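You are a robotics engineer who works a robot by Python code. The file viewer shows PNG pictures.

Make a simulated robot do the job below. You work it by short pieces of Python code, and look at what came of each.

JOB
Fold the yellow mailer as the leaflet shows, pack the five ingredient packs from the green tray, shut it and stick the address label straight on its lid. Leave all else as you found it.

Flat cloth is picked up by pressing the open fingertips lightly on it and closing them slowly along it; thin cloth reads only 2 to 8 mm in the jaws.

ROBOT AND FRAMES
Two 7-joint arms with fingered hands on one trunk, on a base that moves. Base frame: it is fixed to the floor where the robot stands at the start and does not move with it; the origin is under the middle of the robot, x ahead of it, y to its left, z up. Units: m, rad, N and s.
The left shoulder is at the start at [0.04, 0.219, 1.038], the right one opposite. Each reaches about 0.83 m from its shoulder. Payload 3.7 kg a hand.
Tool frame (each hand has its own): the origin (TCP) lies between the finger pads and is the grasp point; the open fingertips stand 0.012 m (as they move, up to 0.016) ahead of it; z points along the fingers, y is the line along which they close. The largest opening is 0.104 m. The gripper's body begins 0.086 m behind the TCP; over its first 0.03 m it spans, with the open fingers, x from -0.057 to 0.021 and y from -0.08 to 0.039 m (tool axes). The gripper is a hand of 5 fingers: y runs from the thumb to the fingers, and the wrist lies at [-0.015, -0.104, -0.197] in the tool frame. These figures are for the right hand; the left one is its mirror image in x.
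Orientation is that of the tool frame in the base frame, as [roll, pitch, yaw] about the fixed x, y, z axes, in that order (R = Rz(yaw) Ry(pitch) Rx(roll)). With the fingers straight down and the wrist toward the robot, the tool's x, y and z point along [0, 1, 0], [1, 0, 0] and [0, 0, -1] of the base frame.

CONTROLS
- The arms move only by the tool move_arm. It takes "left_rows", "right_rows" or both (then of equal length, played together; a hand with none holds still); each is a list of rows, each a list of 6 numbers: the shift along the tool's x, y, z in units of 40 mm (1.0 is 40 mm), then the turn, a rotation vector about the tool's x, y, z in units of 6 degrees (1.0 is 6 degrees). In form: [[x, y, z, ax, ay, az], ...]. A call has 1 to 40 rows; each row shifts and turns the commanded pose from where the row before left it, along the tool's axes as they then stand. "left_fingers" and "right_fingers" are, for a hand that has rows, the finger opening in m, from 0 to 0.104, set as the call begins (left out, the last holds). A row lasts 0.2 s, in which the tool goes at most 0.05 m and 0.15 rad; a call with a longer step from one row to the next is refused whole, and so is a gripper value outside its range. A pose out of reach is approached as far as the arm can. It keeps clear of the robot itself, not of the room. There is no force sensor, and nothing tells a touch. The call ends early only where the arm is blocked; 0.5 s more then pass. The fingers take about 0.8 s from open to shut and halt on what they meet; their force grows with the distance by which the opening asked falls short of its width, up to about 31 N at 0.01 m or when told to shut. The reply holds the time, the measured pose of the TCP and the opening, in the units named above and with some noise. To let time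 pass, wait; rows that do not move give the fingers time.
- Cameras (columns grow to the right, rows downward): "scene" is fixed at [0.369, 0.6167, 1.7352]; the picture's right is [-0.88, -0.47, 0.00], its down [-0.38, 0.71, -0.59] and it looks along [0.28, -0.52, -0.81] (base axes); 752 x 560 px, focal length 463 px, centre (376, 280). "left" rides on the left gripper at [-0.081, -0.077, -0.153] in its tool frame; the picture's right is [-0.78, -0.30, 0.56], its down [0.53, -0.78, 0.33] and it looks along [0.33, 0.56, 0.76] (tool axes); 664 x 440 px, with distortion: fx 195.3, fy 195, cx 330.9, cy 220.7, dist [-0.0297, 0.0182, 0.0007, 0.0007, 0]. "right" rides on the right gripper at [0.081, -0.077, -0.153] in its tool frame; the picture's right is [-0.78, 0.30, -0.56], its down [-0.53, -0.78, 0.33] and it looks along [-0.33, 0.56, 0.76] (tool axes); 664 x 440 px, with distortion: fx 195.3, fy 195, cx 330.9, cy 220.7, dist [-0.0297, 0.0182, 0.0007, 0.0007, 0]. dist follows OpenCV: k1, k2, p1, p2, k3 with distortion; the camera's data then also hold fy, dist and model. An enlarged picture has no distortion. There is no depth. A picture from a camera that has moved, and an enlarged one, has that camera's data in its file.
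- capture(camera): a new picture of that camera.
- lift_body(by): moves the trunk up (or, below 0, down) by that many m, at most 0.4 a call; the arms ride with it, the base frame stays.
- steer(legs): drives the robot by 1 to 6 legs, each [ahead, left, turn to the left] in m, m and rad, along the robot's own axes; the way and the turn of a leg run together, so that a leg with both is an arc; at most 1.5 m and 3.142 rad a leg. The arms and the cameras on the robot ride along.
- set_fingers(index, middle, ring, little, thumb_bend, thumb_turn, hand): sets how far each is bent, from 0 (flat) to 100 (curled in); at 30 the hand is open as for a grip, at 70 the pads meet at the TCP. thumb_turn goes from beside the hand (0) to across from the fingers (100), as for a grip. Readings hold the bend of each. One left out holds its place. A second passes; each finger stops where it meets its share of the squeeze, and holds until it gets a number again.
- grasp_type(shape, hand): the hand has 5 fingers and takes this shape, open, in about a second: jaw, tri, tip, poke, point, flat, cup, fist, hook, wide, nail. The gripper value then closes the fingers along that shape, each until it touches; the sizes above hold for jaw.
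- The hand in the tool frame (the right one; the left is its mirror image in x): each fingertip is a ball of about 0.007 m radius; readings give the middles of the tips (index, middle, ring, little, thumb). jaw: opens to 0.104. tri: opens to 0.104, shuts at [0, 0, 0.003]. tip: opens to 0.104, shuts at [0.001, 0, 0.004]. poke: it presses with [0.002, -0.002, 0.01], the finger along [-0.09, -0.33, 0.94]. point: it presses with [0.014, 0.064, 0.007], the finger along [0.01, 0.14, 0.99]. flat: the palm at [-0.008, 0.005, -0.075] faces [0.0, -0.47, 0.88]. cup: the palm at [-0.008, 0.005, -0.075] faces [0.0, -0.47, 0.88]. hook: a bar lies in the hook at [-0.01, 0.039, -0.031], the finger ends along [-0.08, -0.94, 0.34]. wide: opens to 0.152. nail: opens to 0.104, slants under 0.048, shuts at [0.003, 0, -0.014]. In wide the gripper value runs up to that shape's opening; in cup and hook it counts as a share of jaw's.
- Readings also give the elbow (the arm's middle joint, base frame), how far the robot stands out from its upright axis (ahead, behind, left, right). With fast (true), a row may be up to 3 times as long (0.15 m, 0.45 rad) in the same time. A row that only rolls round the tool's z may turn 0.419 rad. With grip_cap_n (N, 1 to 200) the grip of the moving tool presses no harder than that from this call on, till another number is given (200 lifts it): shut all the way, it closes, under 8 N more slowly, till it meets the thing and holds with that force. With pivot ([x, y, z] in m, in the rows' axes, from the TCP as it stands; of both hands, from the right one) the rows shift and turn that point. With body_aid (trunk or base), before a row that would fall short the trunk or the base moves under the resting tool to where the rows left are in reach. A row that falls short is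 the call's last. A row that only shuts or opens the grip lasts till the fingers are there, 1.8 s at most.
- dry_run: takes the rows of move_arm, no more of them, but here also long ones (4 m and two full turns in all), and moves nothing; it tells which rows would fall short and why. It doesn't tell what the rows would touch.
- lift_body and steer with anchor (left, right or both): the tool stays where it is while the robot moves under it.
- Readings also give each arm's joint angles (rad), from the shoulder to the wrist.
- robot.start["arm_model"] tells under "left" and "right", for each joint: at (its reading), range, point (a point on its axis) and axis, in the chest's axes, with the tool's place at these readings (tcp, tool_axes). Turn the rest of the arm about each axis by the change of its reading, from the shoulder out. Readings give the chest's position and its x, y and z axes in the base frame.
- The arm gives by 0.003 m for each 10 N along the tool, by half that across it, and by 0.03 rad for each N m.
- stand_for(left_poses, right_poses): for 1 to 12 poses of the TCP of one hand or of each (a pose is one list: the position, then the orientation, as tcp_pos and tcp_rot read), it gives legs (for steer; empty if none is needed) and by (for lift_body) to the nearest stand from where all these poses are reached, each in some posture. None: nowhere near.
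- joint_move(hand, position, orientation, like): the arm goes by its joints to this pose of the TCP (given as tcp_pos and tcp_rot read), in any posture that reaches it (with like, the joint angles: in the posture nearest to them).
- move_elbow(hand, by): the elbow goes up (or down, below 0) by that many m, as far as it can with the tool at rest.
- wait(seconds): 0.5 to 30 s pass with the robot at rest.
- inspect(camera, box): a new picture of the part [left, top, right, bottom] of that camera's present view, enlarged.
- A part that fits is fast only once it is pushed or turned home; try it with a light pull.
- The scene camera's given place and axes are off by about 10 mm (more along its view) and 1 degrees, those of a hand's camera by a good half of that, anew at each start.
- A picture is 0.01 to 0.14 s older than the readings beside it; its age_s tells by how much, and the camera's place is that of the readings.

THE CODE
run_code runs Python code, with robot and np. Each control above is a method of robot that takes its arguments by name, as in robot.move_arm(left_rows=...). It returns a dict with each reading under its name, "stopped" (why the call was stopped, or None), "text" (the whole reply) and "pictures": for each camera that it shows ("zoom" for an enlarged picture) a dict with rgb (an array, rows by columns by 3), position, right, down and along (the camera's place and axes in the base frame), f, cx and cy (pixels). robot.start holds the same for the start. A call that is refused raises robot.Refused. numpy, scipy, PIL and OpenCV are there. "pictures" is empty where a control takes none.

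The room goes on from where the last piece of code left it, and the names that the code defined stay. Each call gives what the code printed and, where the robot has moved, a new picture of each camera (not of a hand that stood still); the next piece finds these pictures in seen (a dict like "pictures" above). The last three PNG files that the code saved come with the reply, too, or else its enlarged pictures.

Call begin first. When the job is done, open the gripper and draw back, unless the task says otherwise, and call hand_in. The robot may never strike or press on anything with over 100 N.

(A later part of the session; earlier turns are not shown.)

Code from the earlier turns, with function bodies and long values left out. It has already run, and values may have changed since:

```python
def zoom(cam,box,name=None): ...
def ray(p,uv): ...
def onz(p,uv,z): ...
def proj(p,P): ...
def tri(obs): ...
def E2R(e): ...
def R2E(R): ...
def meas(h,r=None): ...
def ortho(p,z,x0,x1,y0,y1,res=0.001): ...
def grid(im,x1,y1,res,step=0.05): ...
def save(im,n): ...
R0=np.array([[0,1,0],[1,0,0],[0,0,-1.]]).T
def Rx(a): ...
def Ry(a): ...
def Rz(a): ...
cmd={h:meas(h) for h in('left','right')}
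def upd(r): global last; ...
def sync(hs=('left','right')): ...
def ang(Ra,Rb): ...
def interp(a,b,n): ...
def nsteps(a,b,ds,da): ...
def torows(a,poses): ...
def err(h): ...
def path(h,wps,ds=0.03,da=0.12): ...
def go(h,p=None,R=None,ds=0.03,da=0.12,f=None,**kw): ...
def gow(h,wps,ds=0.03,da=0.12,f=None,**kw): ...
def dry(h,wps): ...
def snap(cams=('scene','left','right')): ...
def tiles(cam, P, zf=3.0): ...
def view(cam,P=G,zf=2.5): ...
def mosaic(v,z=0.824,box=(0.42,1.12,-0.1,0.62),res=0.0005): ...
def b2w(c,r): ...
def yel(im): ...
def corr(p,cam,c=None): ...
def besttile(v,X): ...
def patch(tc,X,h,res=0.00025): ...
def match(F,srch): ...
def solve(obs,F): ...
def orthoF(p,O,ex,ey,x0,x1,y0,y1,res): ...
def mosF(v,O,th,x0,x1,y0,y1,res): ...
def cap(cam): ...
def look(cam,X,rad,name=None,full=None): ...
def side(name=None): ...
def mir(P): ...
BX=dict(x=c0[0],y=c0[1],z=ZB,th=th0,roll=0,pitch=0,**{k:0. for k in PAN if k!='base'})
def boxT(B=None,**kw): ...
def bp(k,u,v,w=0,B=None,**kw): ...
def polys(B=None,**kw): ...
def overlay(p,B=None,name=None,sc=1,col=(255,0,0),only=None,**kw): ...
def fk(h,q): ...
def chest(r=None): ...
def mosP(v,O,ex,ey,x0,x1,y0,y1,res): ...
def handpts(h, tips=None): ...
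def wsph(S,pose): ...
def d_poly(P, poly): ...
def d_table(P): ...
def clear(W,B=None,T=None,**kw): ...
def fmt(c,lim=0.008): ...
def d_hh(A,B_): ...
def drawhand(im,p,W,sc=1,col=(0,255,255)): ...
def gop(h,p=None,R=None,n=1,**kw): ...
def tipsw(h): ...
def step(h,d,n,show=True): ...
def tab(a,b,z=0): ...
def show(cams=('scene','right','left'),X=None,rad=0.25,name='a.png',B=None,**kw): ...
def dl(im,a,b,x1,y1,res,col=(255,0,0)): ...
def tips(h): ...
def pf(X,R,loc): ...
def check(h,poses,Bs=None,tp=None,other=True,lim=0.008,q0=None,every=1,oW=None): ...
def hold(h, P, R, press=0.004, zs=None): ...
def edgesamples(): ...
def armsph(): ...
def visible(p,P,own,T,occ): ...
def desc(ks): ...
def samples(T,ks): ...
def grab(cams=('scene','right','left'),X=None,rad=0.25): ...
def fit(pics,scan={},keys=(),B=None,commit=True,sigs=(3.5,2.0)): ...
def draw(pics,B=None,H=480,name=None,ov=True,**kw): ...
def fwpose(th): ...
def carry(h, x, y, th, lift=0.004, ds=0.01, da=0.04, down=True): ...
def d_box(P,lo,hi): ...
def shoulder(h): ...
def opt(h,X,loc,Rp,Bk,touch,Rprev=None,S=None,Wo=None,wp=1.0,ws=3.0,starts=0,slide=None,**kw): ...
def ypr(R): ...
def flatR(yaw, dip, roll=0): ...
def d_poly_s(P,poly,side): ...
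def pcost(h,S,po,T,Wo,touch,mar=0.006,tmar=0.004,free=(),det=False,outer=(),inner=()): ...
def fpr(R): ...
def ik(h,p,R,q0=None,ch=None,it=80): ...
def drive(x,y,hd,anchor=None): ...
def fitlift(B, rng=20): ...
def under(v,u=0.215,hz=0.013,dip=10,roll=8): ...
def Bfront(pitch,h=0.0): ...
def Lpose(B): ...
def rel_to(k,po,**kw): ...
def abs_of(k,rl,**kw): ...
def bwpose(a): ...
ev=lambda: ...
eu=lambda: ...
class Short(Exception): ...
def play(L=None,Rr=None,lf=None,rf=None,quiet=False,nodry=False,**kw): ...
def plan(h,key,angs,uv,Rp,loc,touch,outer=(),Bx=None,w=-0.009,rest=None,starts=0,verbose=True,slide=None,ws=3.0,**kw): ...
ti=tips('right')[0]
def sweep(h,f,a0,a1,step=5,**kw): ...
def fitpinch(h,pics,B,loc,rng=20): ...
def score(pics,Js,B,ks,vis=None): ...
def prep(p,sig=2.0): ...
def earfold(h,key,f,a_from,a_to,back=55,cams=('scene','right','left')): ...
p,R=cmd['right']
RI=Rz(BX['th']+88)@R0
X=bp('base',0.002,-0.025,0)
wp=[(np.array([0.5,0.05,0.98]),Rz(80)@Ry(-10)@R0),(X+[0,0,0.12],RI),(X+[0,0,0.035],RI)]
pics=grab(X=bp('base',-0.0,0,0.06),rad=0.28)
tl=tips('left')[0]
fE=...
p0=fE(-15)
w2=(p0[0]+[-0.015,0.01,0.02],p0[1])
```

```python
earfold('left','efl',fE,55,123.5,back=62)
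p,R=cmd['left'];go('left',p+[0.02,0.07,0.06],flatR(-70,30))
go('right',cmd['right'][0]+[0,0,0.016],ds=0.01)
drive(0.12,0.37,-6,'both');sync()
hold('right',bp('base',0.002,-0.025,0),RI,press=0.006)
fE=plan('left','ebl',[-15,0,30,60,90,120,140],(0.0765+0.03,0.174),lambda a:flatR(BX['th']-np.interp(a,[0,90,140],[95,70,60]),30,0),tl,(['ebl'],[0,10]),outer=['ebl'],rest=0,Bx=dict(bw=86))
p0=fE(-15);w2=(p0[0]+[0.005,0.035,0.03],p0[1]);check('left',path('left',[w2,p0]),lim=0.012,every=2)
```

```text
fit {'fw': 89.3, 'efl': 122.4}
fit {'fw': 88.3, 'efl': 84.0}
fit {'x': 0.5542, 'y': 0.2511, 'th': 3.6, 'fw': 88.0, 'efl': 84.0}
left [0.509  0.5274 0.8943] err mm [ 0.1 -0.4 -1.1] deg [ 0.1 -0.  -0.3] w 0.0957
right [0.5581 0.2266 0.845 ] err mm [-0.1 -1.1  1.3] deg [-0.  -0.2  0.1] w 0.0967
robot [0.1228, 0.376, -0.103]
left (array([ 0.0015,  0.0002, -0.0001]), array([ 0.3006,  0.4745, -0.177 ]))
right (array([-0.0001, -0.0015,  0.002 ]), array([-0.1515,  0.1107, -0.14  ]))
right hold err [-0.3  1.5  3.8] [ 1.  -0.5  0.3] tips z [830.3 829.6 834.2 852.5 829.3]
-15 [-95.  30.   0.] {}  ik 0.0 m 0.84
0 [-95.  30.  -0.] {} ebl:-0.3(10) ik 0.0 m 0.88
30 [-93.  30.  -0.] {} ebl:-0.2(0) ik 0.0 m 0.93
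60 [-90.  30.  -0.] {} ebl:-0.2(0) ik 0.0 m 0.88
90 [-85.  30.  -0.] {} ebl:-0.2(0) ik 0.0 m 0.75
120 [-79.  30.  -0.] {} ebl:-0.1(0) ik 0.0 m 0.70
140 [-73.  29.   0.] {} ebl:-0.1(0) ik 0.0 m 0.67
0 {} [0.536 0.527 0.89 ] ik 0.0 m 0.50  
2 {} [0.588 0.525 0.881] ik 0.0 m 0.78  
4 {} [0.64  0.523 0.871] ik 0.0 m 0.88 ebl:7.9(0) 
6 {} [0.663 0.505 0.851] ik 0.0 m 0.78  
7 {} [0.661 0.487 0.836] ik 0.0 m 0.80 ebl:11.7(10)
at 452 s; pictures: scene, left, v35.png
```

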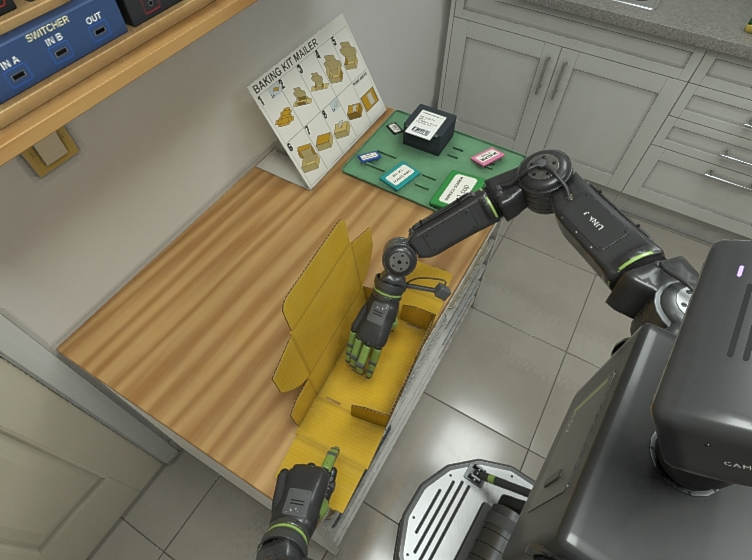

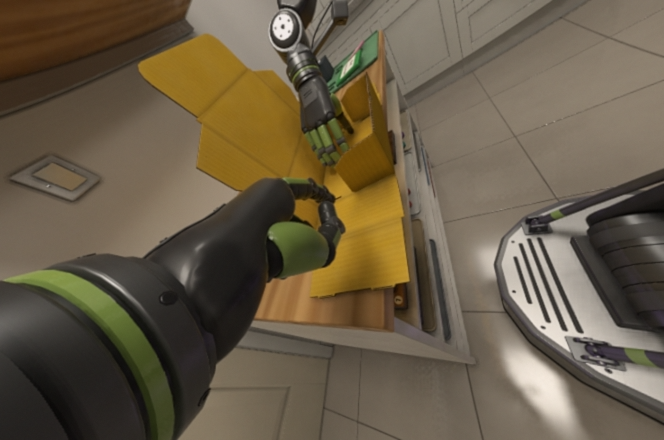

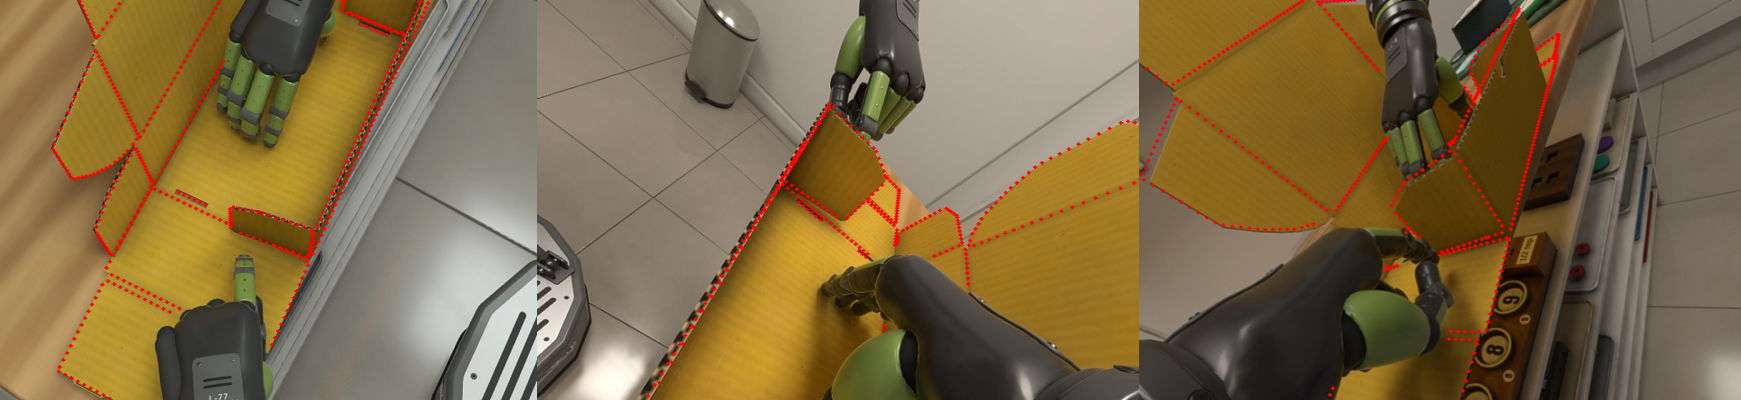

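```python
w2=(p0[0]+[0.01,0.055,0.03],p0[1])
go('left',*w2);gop('left',*p0,ds=0.015)
earfold('left','ebl',fE,-15,116)
```

```text
left [0.6663 0.5425 0.8655] err mm [-4.6  0.1 -0.9] deg [-0.1 -0.3  0.2] w 0.0957
left [0.6618 0.4871 0.8375] err mm [ 0.9 -0.3  1.1] deg [ 0.2  0.4 -0.3] w 0.0957
fit {'bw': 88.1, 'ebl': 118.9}
fit {'bw': 86.0, 'ebl': 88.1}
fit {'x': 0.5548, 'y': 0.2507, 'th': 3.6, 'bw': 86.1, 'ebl': 88.4}
at 471 s; pictures: scene, left, v36.png
```

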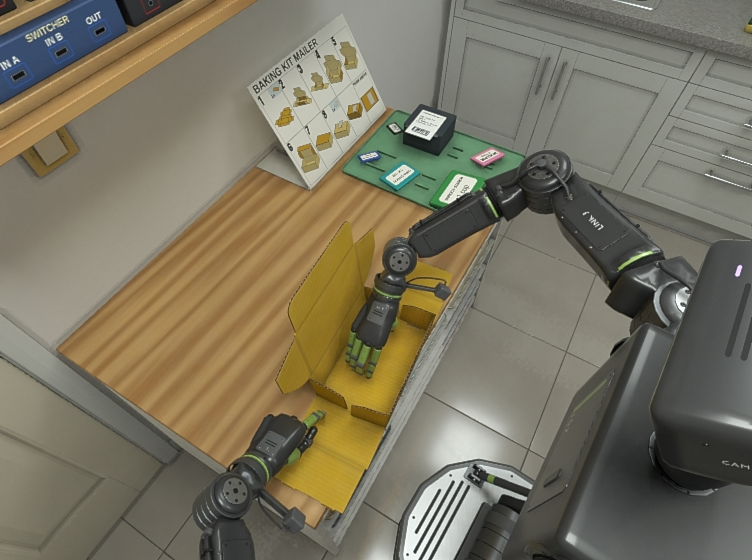

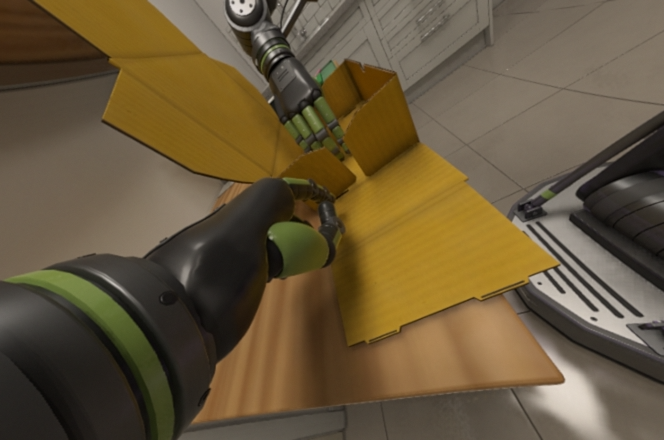

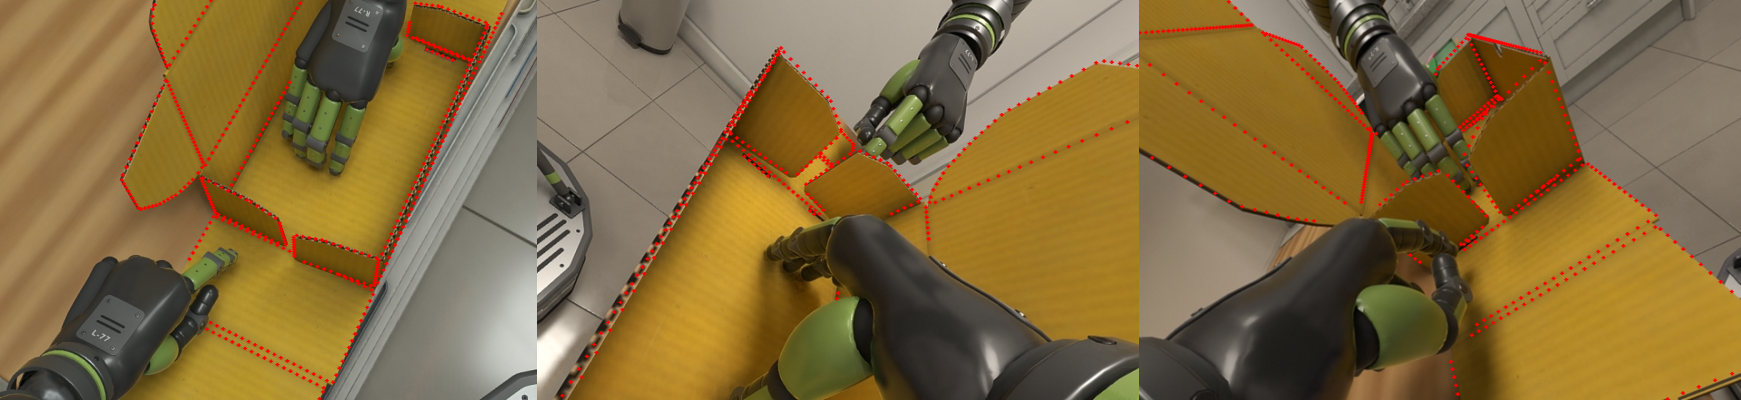

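```python
fE=plan('left','efl',[62,90,120,135],(-0.0765-0.03,0.174),lambda a:flatR(BX['th']-np.interp(a,[60,135],[88,100]),27,0),tl,(['efl'],[0,10]),outer=['efl'],rest=84,ws=1.5)
p0=fE(62);check('left',path('left',[p0]),lim=0.012,every=1)
gop('left',*p0,ds=0.015)
earfold('left','efl',fE,62,130,back=62)
```

```text
62 [-88.  27.  -0.] {}  ik 0.0 m 0.62
90 [-90.  27.   0.] {} efl:1.0(0) ik 0.0 m 0.68
120 [-93.  27.   0.] {} efl:0.7(0) ik 0.0 m 0.73
135 [-85.  23.   1.] {} efl:0.3(0) ik 0.0 m 0.62
0 {} [0.569 0.469 0.839] ik 0.0 m 0.80  
1 {} [0.545 0.465 0.838] ik 0.0 m 0.71  
2 {} [0.522 0.462 0.837] ik 0.0 m 0.62  
left [0.5193 0.4614 0.8354] err mm [-2.3 -0.3 -1.1] deg [-0.2  0.1 -0.2] w 0.0
fit {'fw': 86.9, 'efl': 133.2}
fit {'fw': 86.0, 'efl': 102.3}
fit {'x': 0.5557, 'y': 0.2504, 'th': 3.8, 'fw': 85.4, 'efl': 102.2}
at 487 s; pictures: scene, left, v37.png
```

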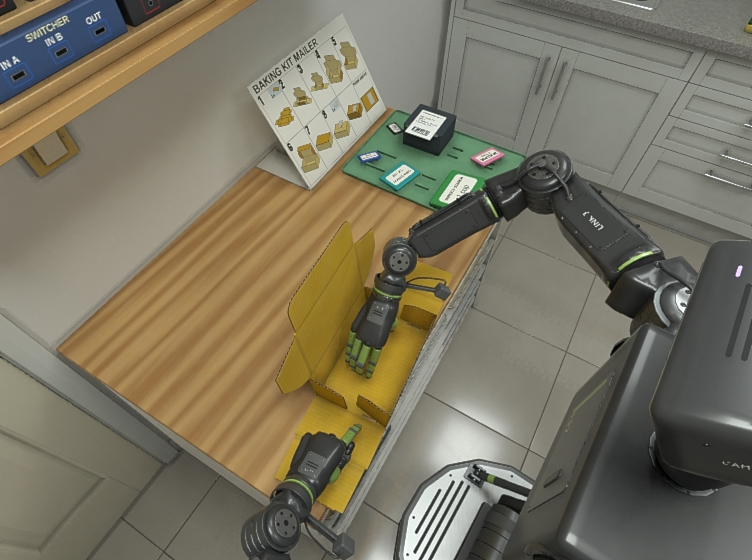

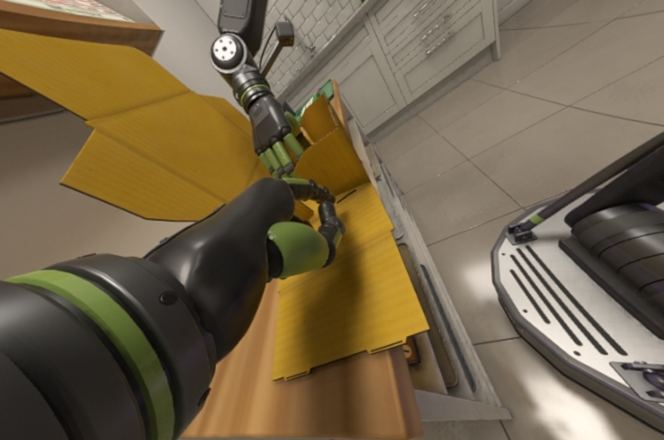

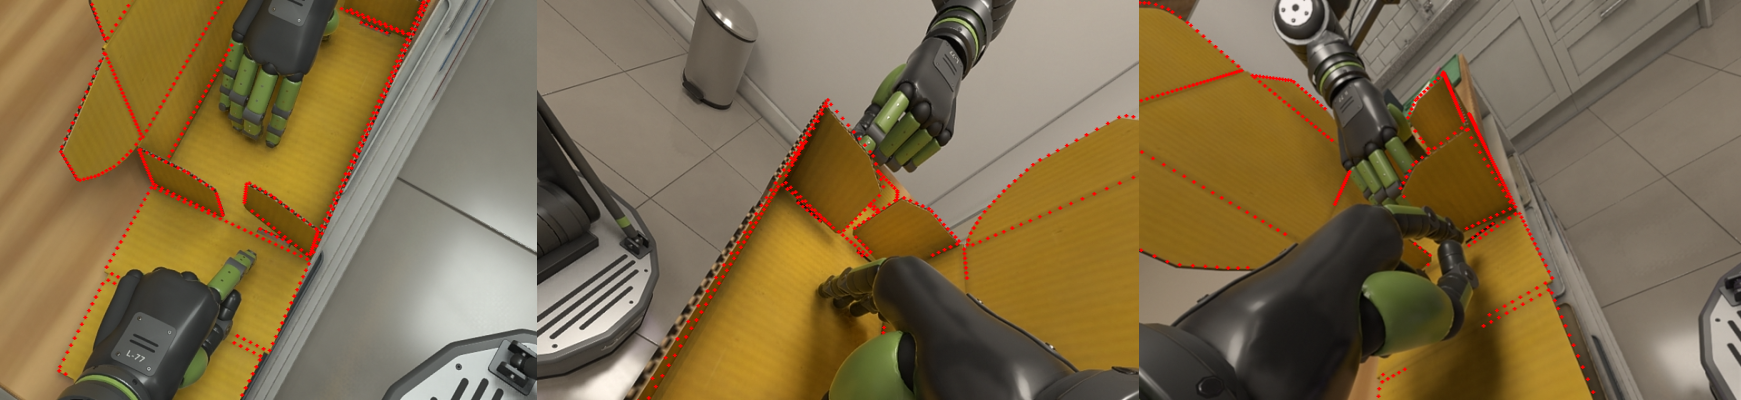

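```python
fB=plan('left','efl',[120,102,85,70,55],(-0.0765-0.052,0.178),lambda a:flatR(BX['th']-90,60,0),tl,(['efl'],[0,10]),inner=[],w=0.007,ws=1.5,starts=3,mar=0.004,Bx=dict(fw=86))
for a in(120,110): print(fmt(clear(wsph(handpts('left'),fB(a))),0.01))
```

```text
120 [-87.  63.   4.] {} efl:-0.4(10) ik 0.0 m 0.63
102 [-87.  62.   3.] {} efl:-0.6(0) ik 0.0 m 0.63
85 [-88.  62.   2.] {} efl:-0.7(0) ik 0.0 m 0.62
70 [-89.  62.   1.] {} efl:-0.8(0) ik 0.0 m 0.59
55 [-90.  61.   0.] {} efl:-0.8(0) ik 0.0 m 0.56
Traceback (most recent call last):
  File "code70", line 2, in <module>
    fB=plan('left','efl',[120,102,85,70,55],(-0.0765-0.052,0.178),lambda a:flatR(BX['th']-90,60,0),tl,(['efl'],[0,10]),inner=[],w=0.007,ws=1.5,starts=3,mar=0.004,Bx=dict(fw=86))
  File "code56", line 14, in plan
    sl_=Slerp(list(angs),Rot.from_matrix(out))
ValueError: Times must be in strictly increasing order.
at 487 s; pictures: none, as the robot has not moved
```

```python
fB=plan('left','efl',[55,70,85,102,118],(-0.0765-0.052,0.178),lambda a:flatR(BX['th']-88,63,0),tl,(['efl'],[0,10]),w=0.007,ws=1.5,mar=0.004,verbose=False)
p0=fB(114);up=(p0[0]+[0,0,0.04],p0[1]);w1=(cmd['left'][0]+[0,0.01,0.075],cmd['left'][1])
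check('left',path('left',[w1,up,p0],ds=0.015),lim=0.008,every=2)
gow('left',[w1,up]);gop('left',*up);go('left',*p0,ds=0.012)
sweep('left',fB,114,68,step=4);BX['efl']=68
Xc=bp('base',-0.03,0.1,0.04)
pics=grab(X=Xc,rad=0.17);fit(pics,{'efl':(55,85)},['fw']);draw(pics,H=400)
sweep('left',fB,68,112,step=6)
pics=grab(X=Xc,rad=0.17);fit(pics,{'efl':(75,108)},['fw']);draw(pics,H=400)
```

```text
0 {} [0.521 0.463 0.85 ] ik 0.0 m 0.59  
2 {} [0.521 0.467 0.875] ik 0.0 m 0.54  
4 {} [0.521 0.47  0.9  ] ik 0.0 m 0.51  
6 {} [0.522 0.459 0.917] ik 0.0 m 0.47  
8 {} [0.525 0.434 0.927] ik 0.0 m 0.48  
10 {} [0.528 0.408 0.936] ik 0.0 m 0.56  
12 {} [0.529 0.396 0.927] ik 0.0 m 0.63  
14 {} [0.529 0.396 0.901] ik 0.0 m 0.64 efl:4.3(4) 
left [0.5278 0.394  0.9404] err mm [-1.3 -1.5 -0.4] deg [-0.2 -0.1  0.2] w 0.0001
left [0.5295 0.3964 0.9402] err mm [ 0.4  0.9 -0.6] deg [-0.1 -0.1 -0.3] w 0.0001
left [0.5289 0.397  0.8992] err mm [-0.2  1.5 -1.6] deg [ 0.  -0.1 -0.4] w 0.0001
left [0.532  0.4424 0.8995] err mm [-0.6 -0.3 -1.4] deg [-0.2 -0.2 -0.2] w 0.0001
fit {'fw': 85.3, 'efl': 69.2}
left [0.5285 0.3972 0.9005] err mm [-1.5 -0.3 -0.3] deg [ 0.1 -0.2 -0.4] w 0.0001
fit {'fw': 85.3, 'efl': 78.8}
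at 506 s; pictures: scene, right, left, v38.png, v39.png
```

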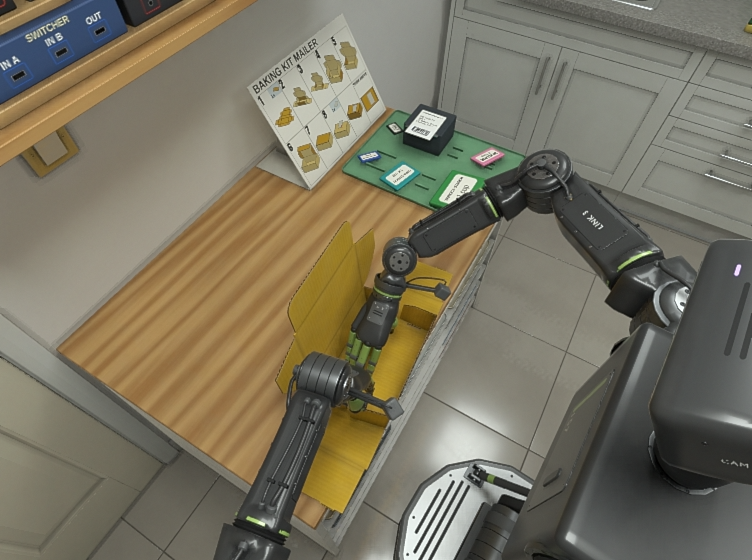

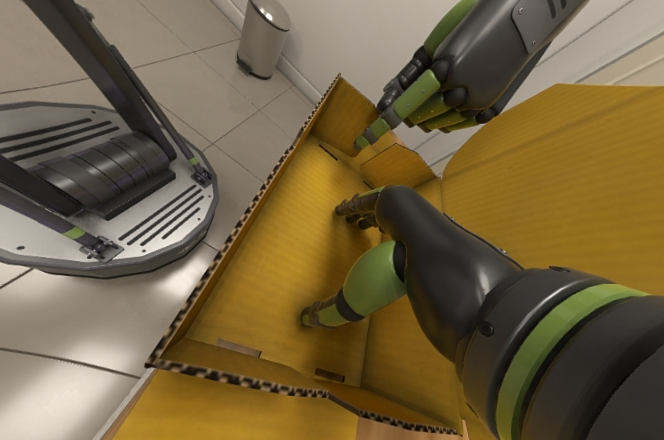

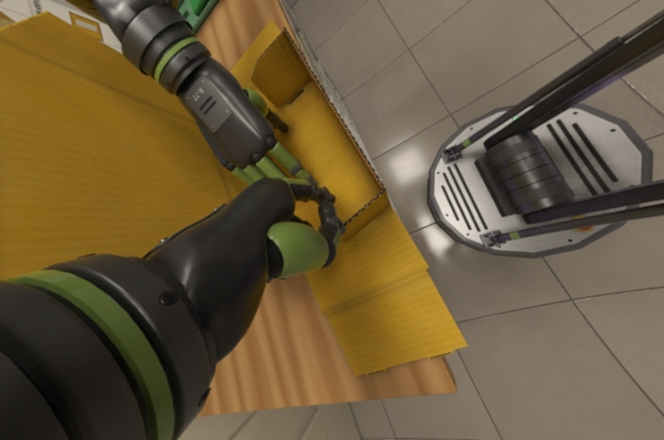

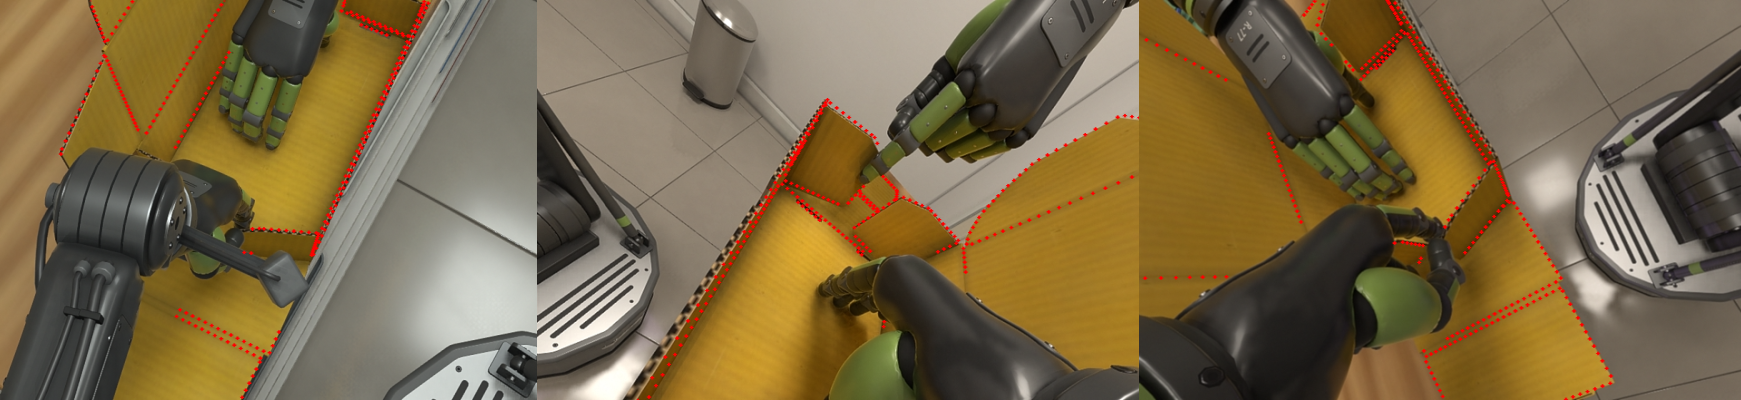

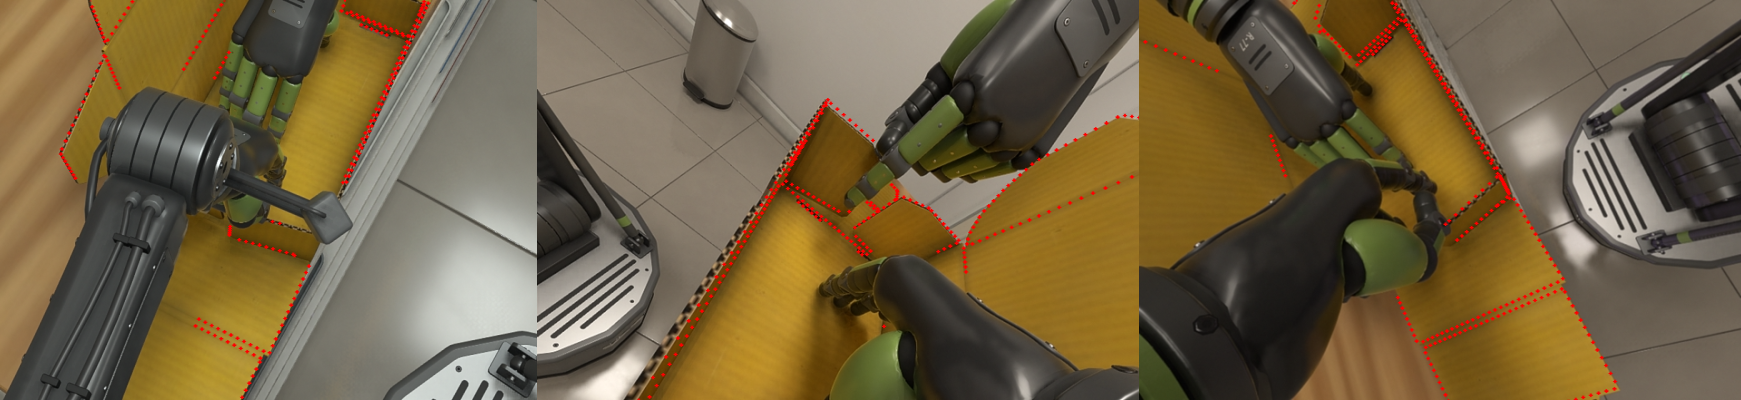

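```python
p,R=cmd['left'];p0=fE(62);w1=(p+[0,0,0.04],R);w2=(p0[0]+[0,0.01,0.06],p0[1])
gow('left',[w1,w2]);gop('left',*p0,ds=0.015)
earfold('left','efl',fE,62,96,back=62)
```

```text
left [0.5214 0.4724 0.8997] err mm [0.8 1.2 1.2] deg [-0.3 -0.1 -0.2] w 0.0001
left [0.5219 0.4608 0.8379] err mm [ 1.3 -0.4 -0.6] deg [-0.2  0.2  0.2] w 0.0001
fit {'fw': 85.1, 'efl': 99.3}
fit {'fw': 84.9, 'efl': 91.5}
fit {'x': 0.5553, 'y': 0.251, 'th': 3.8, 'fw': 85.2, 'efl': 91.3}
at 525 s; pictures: scene, right, left, v40.png
```

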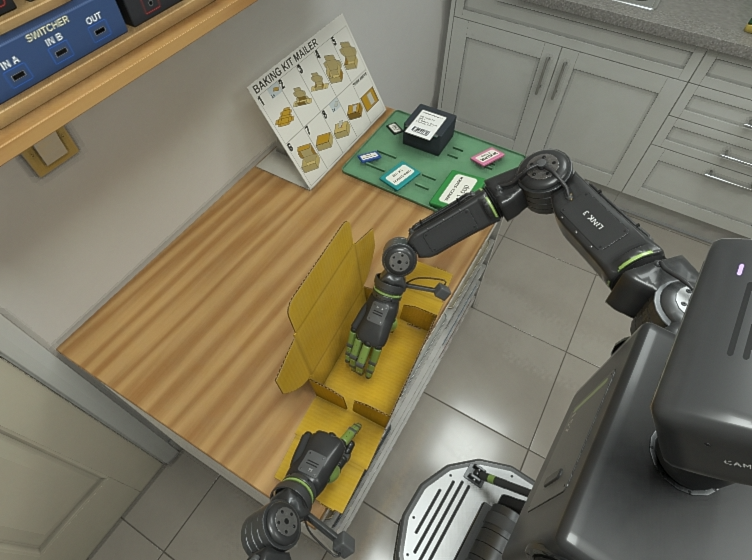

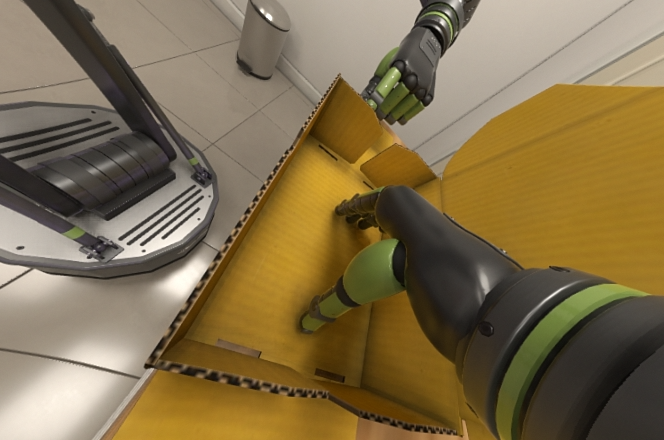

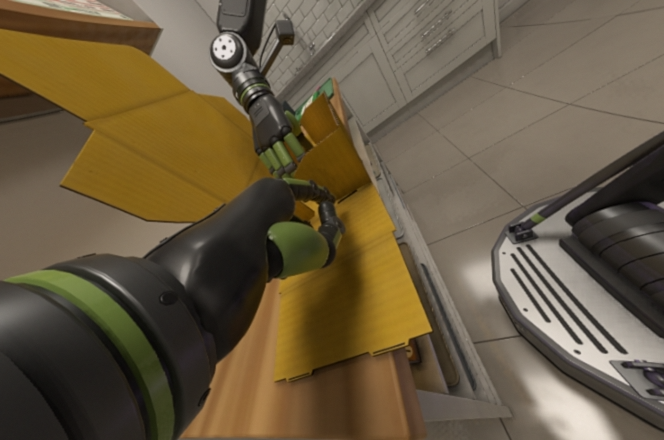

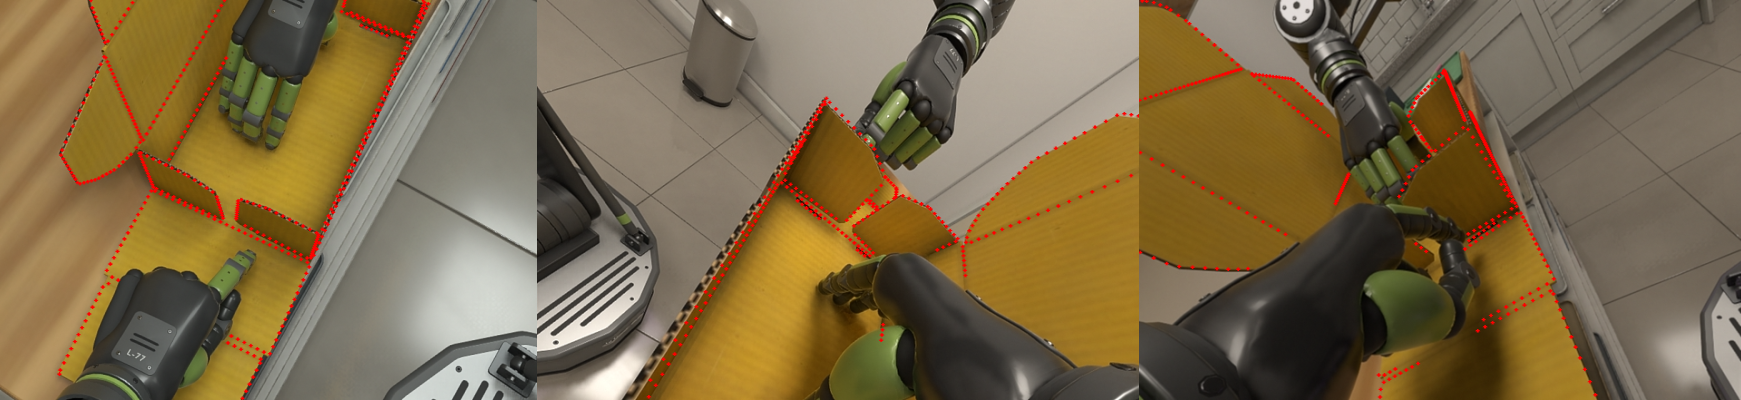

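```python
uvS=lambda a:(np.interp(a,[25,70],[-0.066,-0.03]),0.1205+0.066)
fS=plan('left','sl',[-14,0,15,30,50,70,90],uvS,lambda a:flatR(BX['th']-np.interp(a,[0,30,90],[25,35,70]),np.interp(a,[0,30,90],[-28,-20,0]),0),tl,(['sl'],[0,10]),outer=['sl','il','tl'],rest=0,ws=1.0,tmar=0.005)
p0=fS(-14);w2=(p0[0]+[-0.035,0.01,0],p0[1]);w1=(np.array([0.43,0.56,0.86]),flatR(-60,10))
check('left',path('left',[w1,w2,p0]),lim=0.015,every=2)
```

```text
-14 [-37. -25.   4.] {}  ik 0.2 m 0.86
0 [-39. -28.  25.] {'sl': 1.7, 'tl': 5.9, 'wrist': 3.0} sl:-1.3(10) tl:3.7(10) ik 0.0 m 0.85
15 [-39. -26.  24.] {'tl': 2.1, 'wrist': 0.5} sl:-0.2(10) tl:4.5(10) ik 0.0 m 0.87
30 [-38. -27.  14.] {'tl': 1.6} sl:0.0(0) tl:4.7(10) ik 0.0 m 0.84
50 [-42. -20.   7.] {} sl:0.2(0) ik 0.0 m 0.67
70 [-50. -13.   4.] {} sl:0.3(0) ik 0.0 m 0.57
90 [-60.  -7.   2.] {'efl': 3.5} efl:4.1(0) sl:0.4(0) ik 0.0 m 0.53
0 {} [0.502 0.481 0.843] ik 0.0 m 0.51  
2 {} [0.466 0.52  0.851] ik 0.1 m 0.37  
4 {} [0.43 0.56 0.86] ik 0.1 m 0.30  
6 {} [0.431 0.533 0.826] ik 0.0 m 0.40  
8 {} [0.431 0.506 0.792] ik 0.0 m 0.45  
10 {} [0.432 0.479 0.758] ik 0.0 m 0.23 sl:14.2(0) 
12 {} [0.45  0.461 0.741] ik 0.0 m 0.17  
13 {} [0.467 0.456 0.741] ik 0.0 m 0.17 sl:12.5(10) tl:14.7(10) table:11.1(0)
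at 525 s; pictures: none, as the robot has not moved
```

```python
w2=(p0[0]+[-0.045,0.01,0],p0[1])
gow('left',[w1,w2]);gop('left',*p0,ds=0.012)
sweep('left',fS,-14,45,step=3);BX['sl']=45
print(err('right'))
Xc=bp('base',0,0.13,0.06)
pics=grab(X=Xc,rad=0.22);fit(pics,{'sl':(30,55)},['x','y','th','il']);draw(pics,H=400)
```

```text
left [0.4217 0.4637 0.7404] err mm [-0.4 -2.1 -0.6] deg [-0.  -0.1  0.1] w 0.0001
left [0.4675 0.4561 0.74  ] err mm [ 0.4  0.3 -1. ] deg [ 0.   0.1 -0. ] w 0.0001
left [0.4837 0.4544 0.8074] err mm [-1.1  0.8 -1.4] deg [-0.1 -0.   0.1] w 0.0961
(array([0.0011, 0.0018, 0.0063]), array([ 1.249 , -0.425 , -0.0207]))
fit {'x': 0.5555, 'y': 0.251, 'th': 3.8, 'il': -0.2, 'sl': 46.2}
at 542 s; pictures: scene, left, v41.png
```

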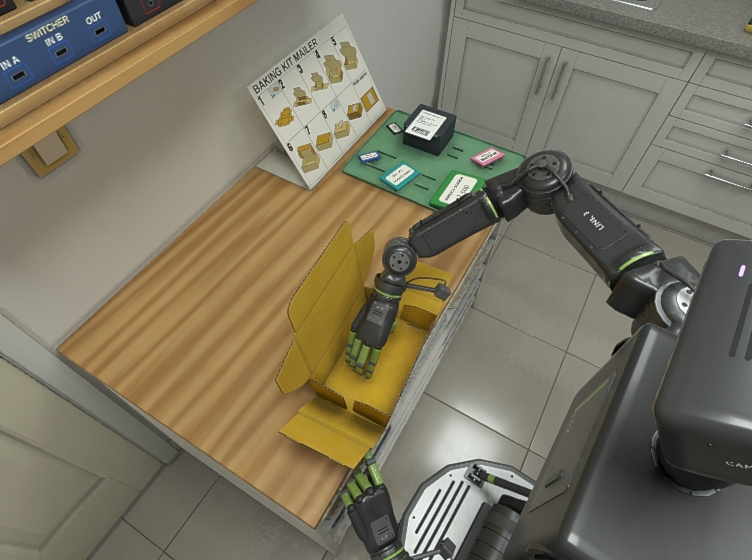

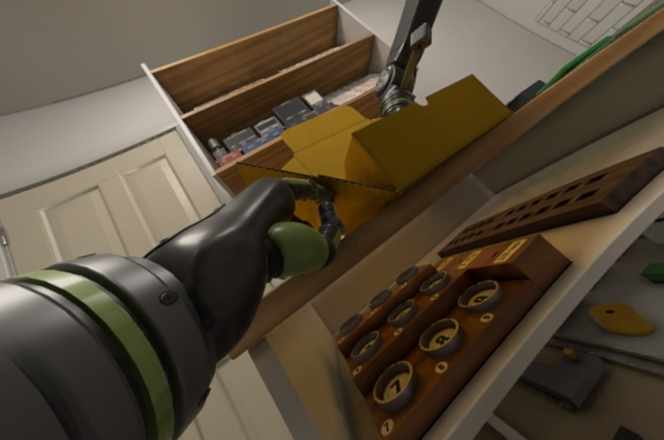

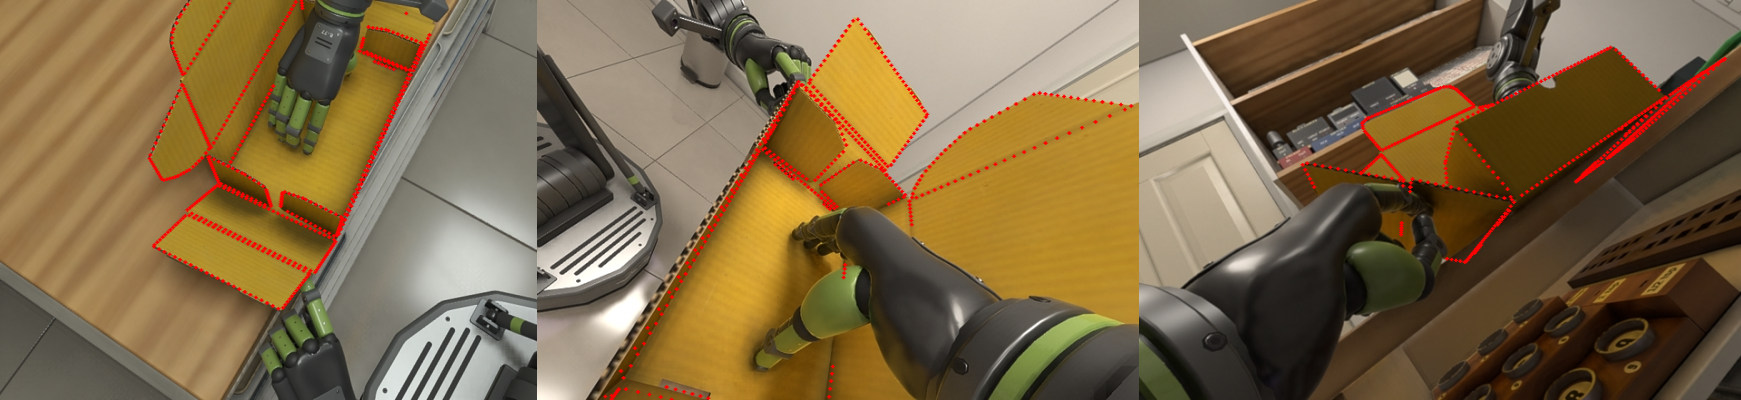

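```python
sweep('left',fS,45,89,step=3);BX['sl']=89
pics=grab(X=Xc,rad=0.2);fit(pics,{'sl':(78,96)},['il','fw','bw']);draw(pics,H=400)
def fS2(a): return pf(bp('sl',-0.03,0.1865,-0.009,sl=a),fS(89)[1],tl)
print(fmt(clear(wsph(handpts('left'),fS2(45)),sl=45),0.01))
sweep('left',fS2,89,45,step=4)
pics=grab(X=Xc,rad=0.2);fit(pics,{'sl':(40,80)},['il','x','y','th']);draw(pics,H=400)
```

```text
left [0.5088 0.4219 0.838 ] err mm [ 0.9  0.9 -2.7] deg [ 0.   0.3 -0. ] w 0.0
fit {'il': -0.2, 'fw': 85.2, 'bw': 86.1, 'sl': 90.8}
sl:0.1(0) tl:6.0(10) il:8.2(10)
left [0.5046 0.4628 0.815 ] err mm [-0.5 -1.  -0.2] deg [0.2 0.1 0.2] w 0.0
fit {'il': -0.2, 'x': 0.5555, 'y': 0.2505, 'th': 3.9, 'sl': 64.9}
at 558 s; pictures: scene, left, v42.png, v43.png
```

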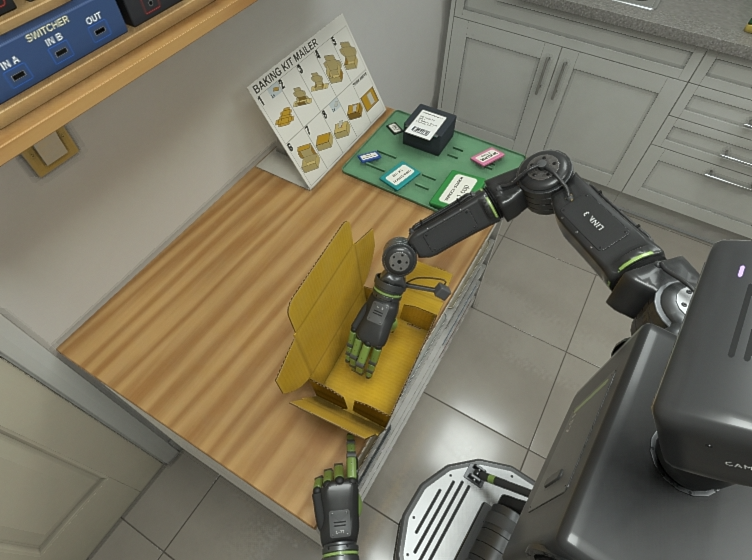

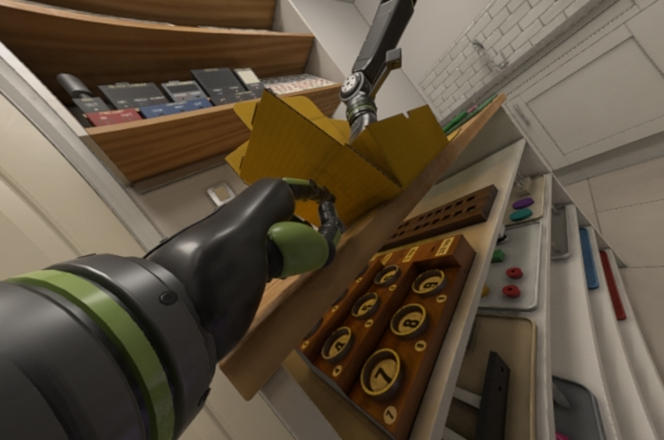

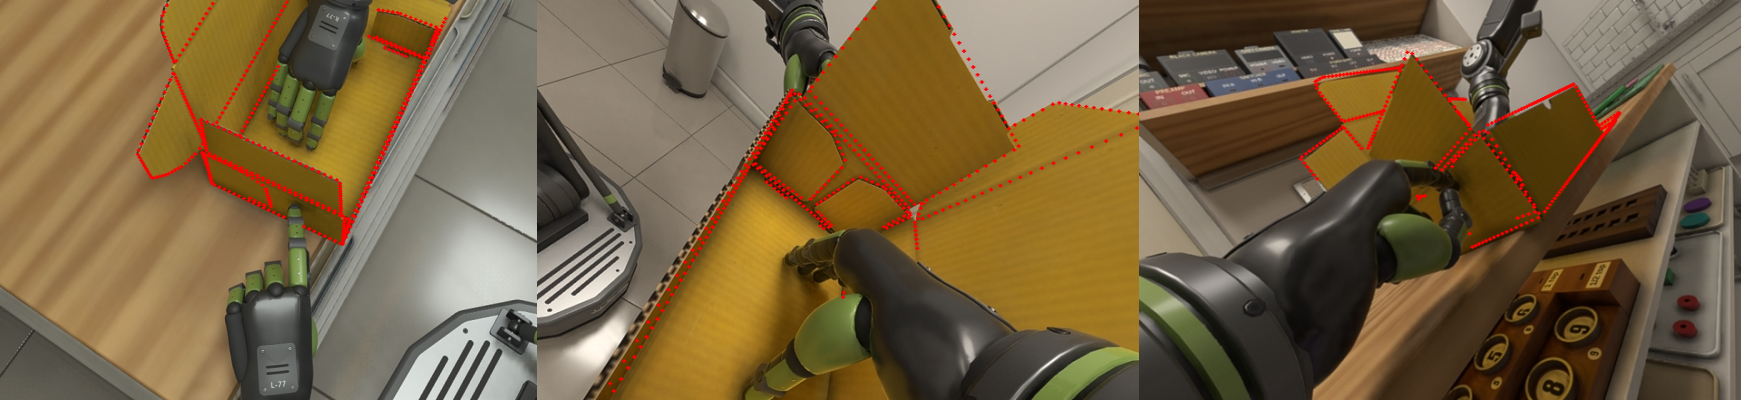

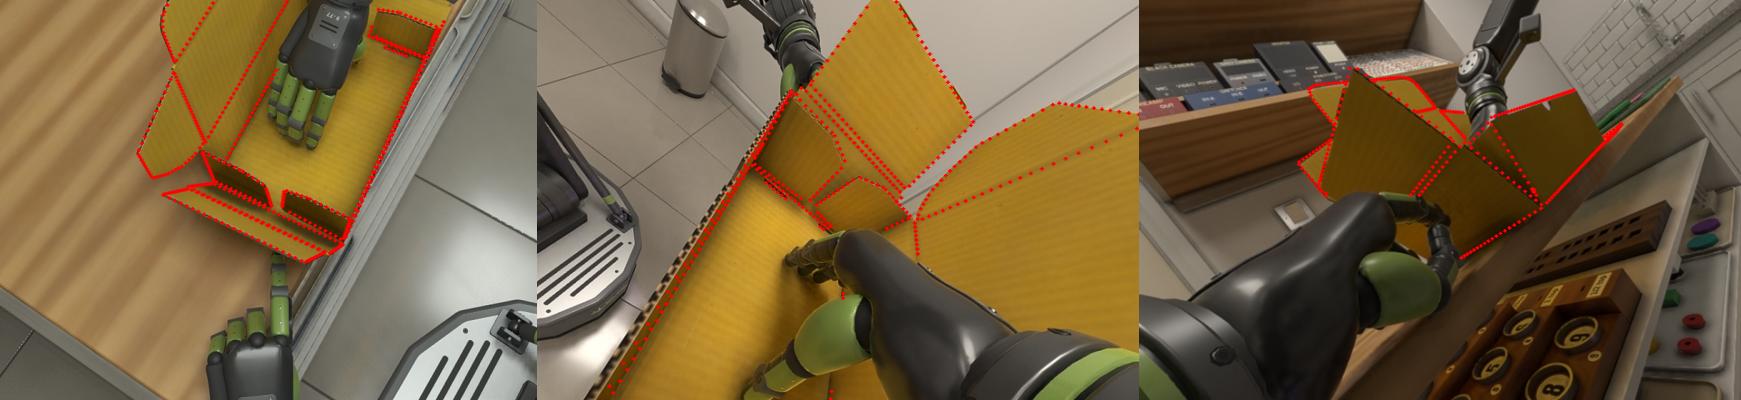

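```python
go('left',cmd['left'][0]+[-0.02,0.07,0.06])
go('left',[0.52,0.56,0.99],Rz(BX['th']-90)@Ry(-45)@R0)
upd(robot.grasp_type(shape='jaw',hand='left'));go('left',f=0.072);print(tips('left'))
go('right',cmd['right'][0]+[0,0,0.016],ds=0.01);go('right',f=0.06)
RI=Rz(BX['th']+88)@R0;hold('right',bp('base',0.0,-0.058,0),RI,press=0.006)
def rollpose(side,psi,sw=90,d=0.06,hth=None,gap=0.0105,u=-0.01,pitch=None,sep=None):
    s=1 if side=='l' else -1;B={**BX,'s'+side:sw,'t'+side:psi/2,'i'+side:psi/2}
    Ft=bp('i'+side,u,s*(0.2085+d),-0.009,B=B);inw=-s*ev()
    if pitch is None:
        Th=bp('s'+side,u,s*(0.1205+hth),-gap,B=B);dv=Ft-Th;sep=np.linalg.norm(dv);pitch=-np.degrees(np.arctan2(dv[2],dv@inw))
    R=Rz(BX['th']-90*s)@Ry(pitch)@R0
    return pf(Ft,R,[0,sep/2,0.004]),sep-0.0135,pitch,B
def jawtips(h,w):
    y=w/2+0.0068;t=np.array([[-0.006,y,0.0037],[0.011,y,0.004],[0.028,y+0.001,0.001],[0.043,y+0.002,-0.012-0.007*(w>0.08)],[0,-y,0.003]])
    if h=='right': t[:,0]*=-1
    return t
WP=[dict(psi=0,sw=55,pitch=-62,sep=0.0855),dict(psi=0,sw=75,pitch=-60,sep=0.0855),dict(psi=0,sw=90,pitch=-60,sep=0.0855),dict(psi=20,pitch=-60,sep=0.0855),dict(psi=40,pitch=-58,sep=0.0855),dict(psi=60,hth=0.062),dict(psi=75,hth=0.06),dict(psi=90,hth=0.056),dict(psi=105,hth=0.05),dict(psi=120,hth=0.044),dict(psi=135,hth=0.04,d=0.058),dict(psi=150,hth=0.035,d=0.056),dict(psi=165,hth=0.031,d=0.054),dict(psi=180,hth=0.03,d=0.052)]
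q=None;Wo=wsph(handpts('right'),meas('right'))
for w in WP:
    po,op,pit,B=rollpose('l',**w);W=wsph(handpts('left',jawtips('left',op)),po);q,n,m,el=ik('left',*po,q)
    print(w['psi'],round(op,4),round(pit),po[0].round(3),fmt(clear(W,B),0.006),d_hh(W,Wo)[0],'ik %.1f %.2f'%(n*1000,m))
```

```text
left [0.4839 0.5329 0.8747] err mm [-1.2 -0.9 -0.5] deg [0.2 0.1 0. ] w 0.0
left [0.5191 0.5592 0.9895] err mm [-0.9 -0.8 -0.5] deg [ 0.   0.2 -0. ] w 0.0
left [0.5192 0.5593 0.9894] err mm [-0.8 -0.7 -0.6] deg [ 0.   0.2 -0. ] w 0.0713
[[-0.0062  0.0428  0.0045]
 [ 0.0108  0.0435  0.0048]
 [ 0.0281  0.044   0.001 ]
 [ 0.0428  0.0455 -0.0125]
 [-0.0001 -0.0437  0.0023]]
right [0.5561 0.2275 0.8446] err mm [-1.7  1.2  0. ] deg [ 0.2 -0.2  0.3] w 0.1018
right [0.5565 0.2273 0.8445] err mm [-1.3  1.  -0.1] deg [ 0.2 -0.1  0.1] w 0.0596
right hold err [-0.5  2.4  6.5] [ 0.2 -0.2 -0.2] tips z [831.6 831.4 835.5 845.8 831.7]
0 0.072 -62 [0.53  0.486 0.903] il:-0.0(1) 206.3 ik 0.1 0.54
0 0.072 -60 [0.533 0.442 0.929] il:-0.0(1) 174.0 ik 0.0 0.71
0 0.072 -60 [0.535 0.404 0.936] il:-0.0(1) 144.0 ik 0.0 0.80
20 0.072 -60 [0.537 0.382 0.935] il:-0.0(1) 124.2 ik 0.0 0.74
40 0.072 -58 [0.538 0.362 0.928] sl:2.5(4) il:0.0(1) 102.2 ik 0.0 0.70
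60 0.0742 -46 [0.539 0.353 0.919] efl:5.4(4) sl:1.3(4) il:0.0(1) 80.9 ik 0.0 0.72
75 0.0729 -36 [0.539 0.348 0.912] efl:5.3(4) sl:1.1(4) il:0.0(1) 66.6 ik 0.0 0.67
90 0.0709 -28 [0.539 0.345 0.902] efl:5.2(4) sl:1.0(4) il:0.0(1) 55.0 ik 0.0 0.65
105 0.0674 -21 [0.539 0.344 0.891] efl:5.0(4) sl:0.9(4) il:0.0(1) 46.7 ik 0.0 0.65
120 0.0611 -15 [0.539 0.346 0.88 ] efl:4.9(4) sl:0.8(4) il:0.0(1) 44.3 ik 0.0 0.66
135 0.0506 -9 [0.539 0.349 0.872] efl:4.8(4) sl:0.7(4) il:0.0(1) 46.8 ik 0.0 0.67
150 0.0388 -5 [0.538 0.355 0.864] efl:4.7(4) sl:0.6(4) il:0.0(1) 48.2 ik 0.0 0.68
165 0.0257 -3 [0.538 0.361 0.859] efl:4.7(4) sl:0.6(4) il:0.0(1) 53.2 ik 0.0 0.68
180 0.012 0 [0.538 0.368 0.857] efl:4.1(0) sl:0.5(4) il:0.1(0) 61.5 ik 0.0 0.68
at 572 s; pictures: scene, right, left
```

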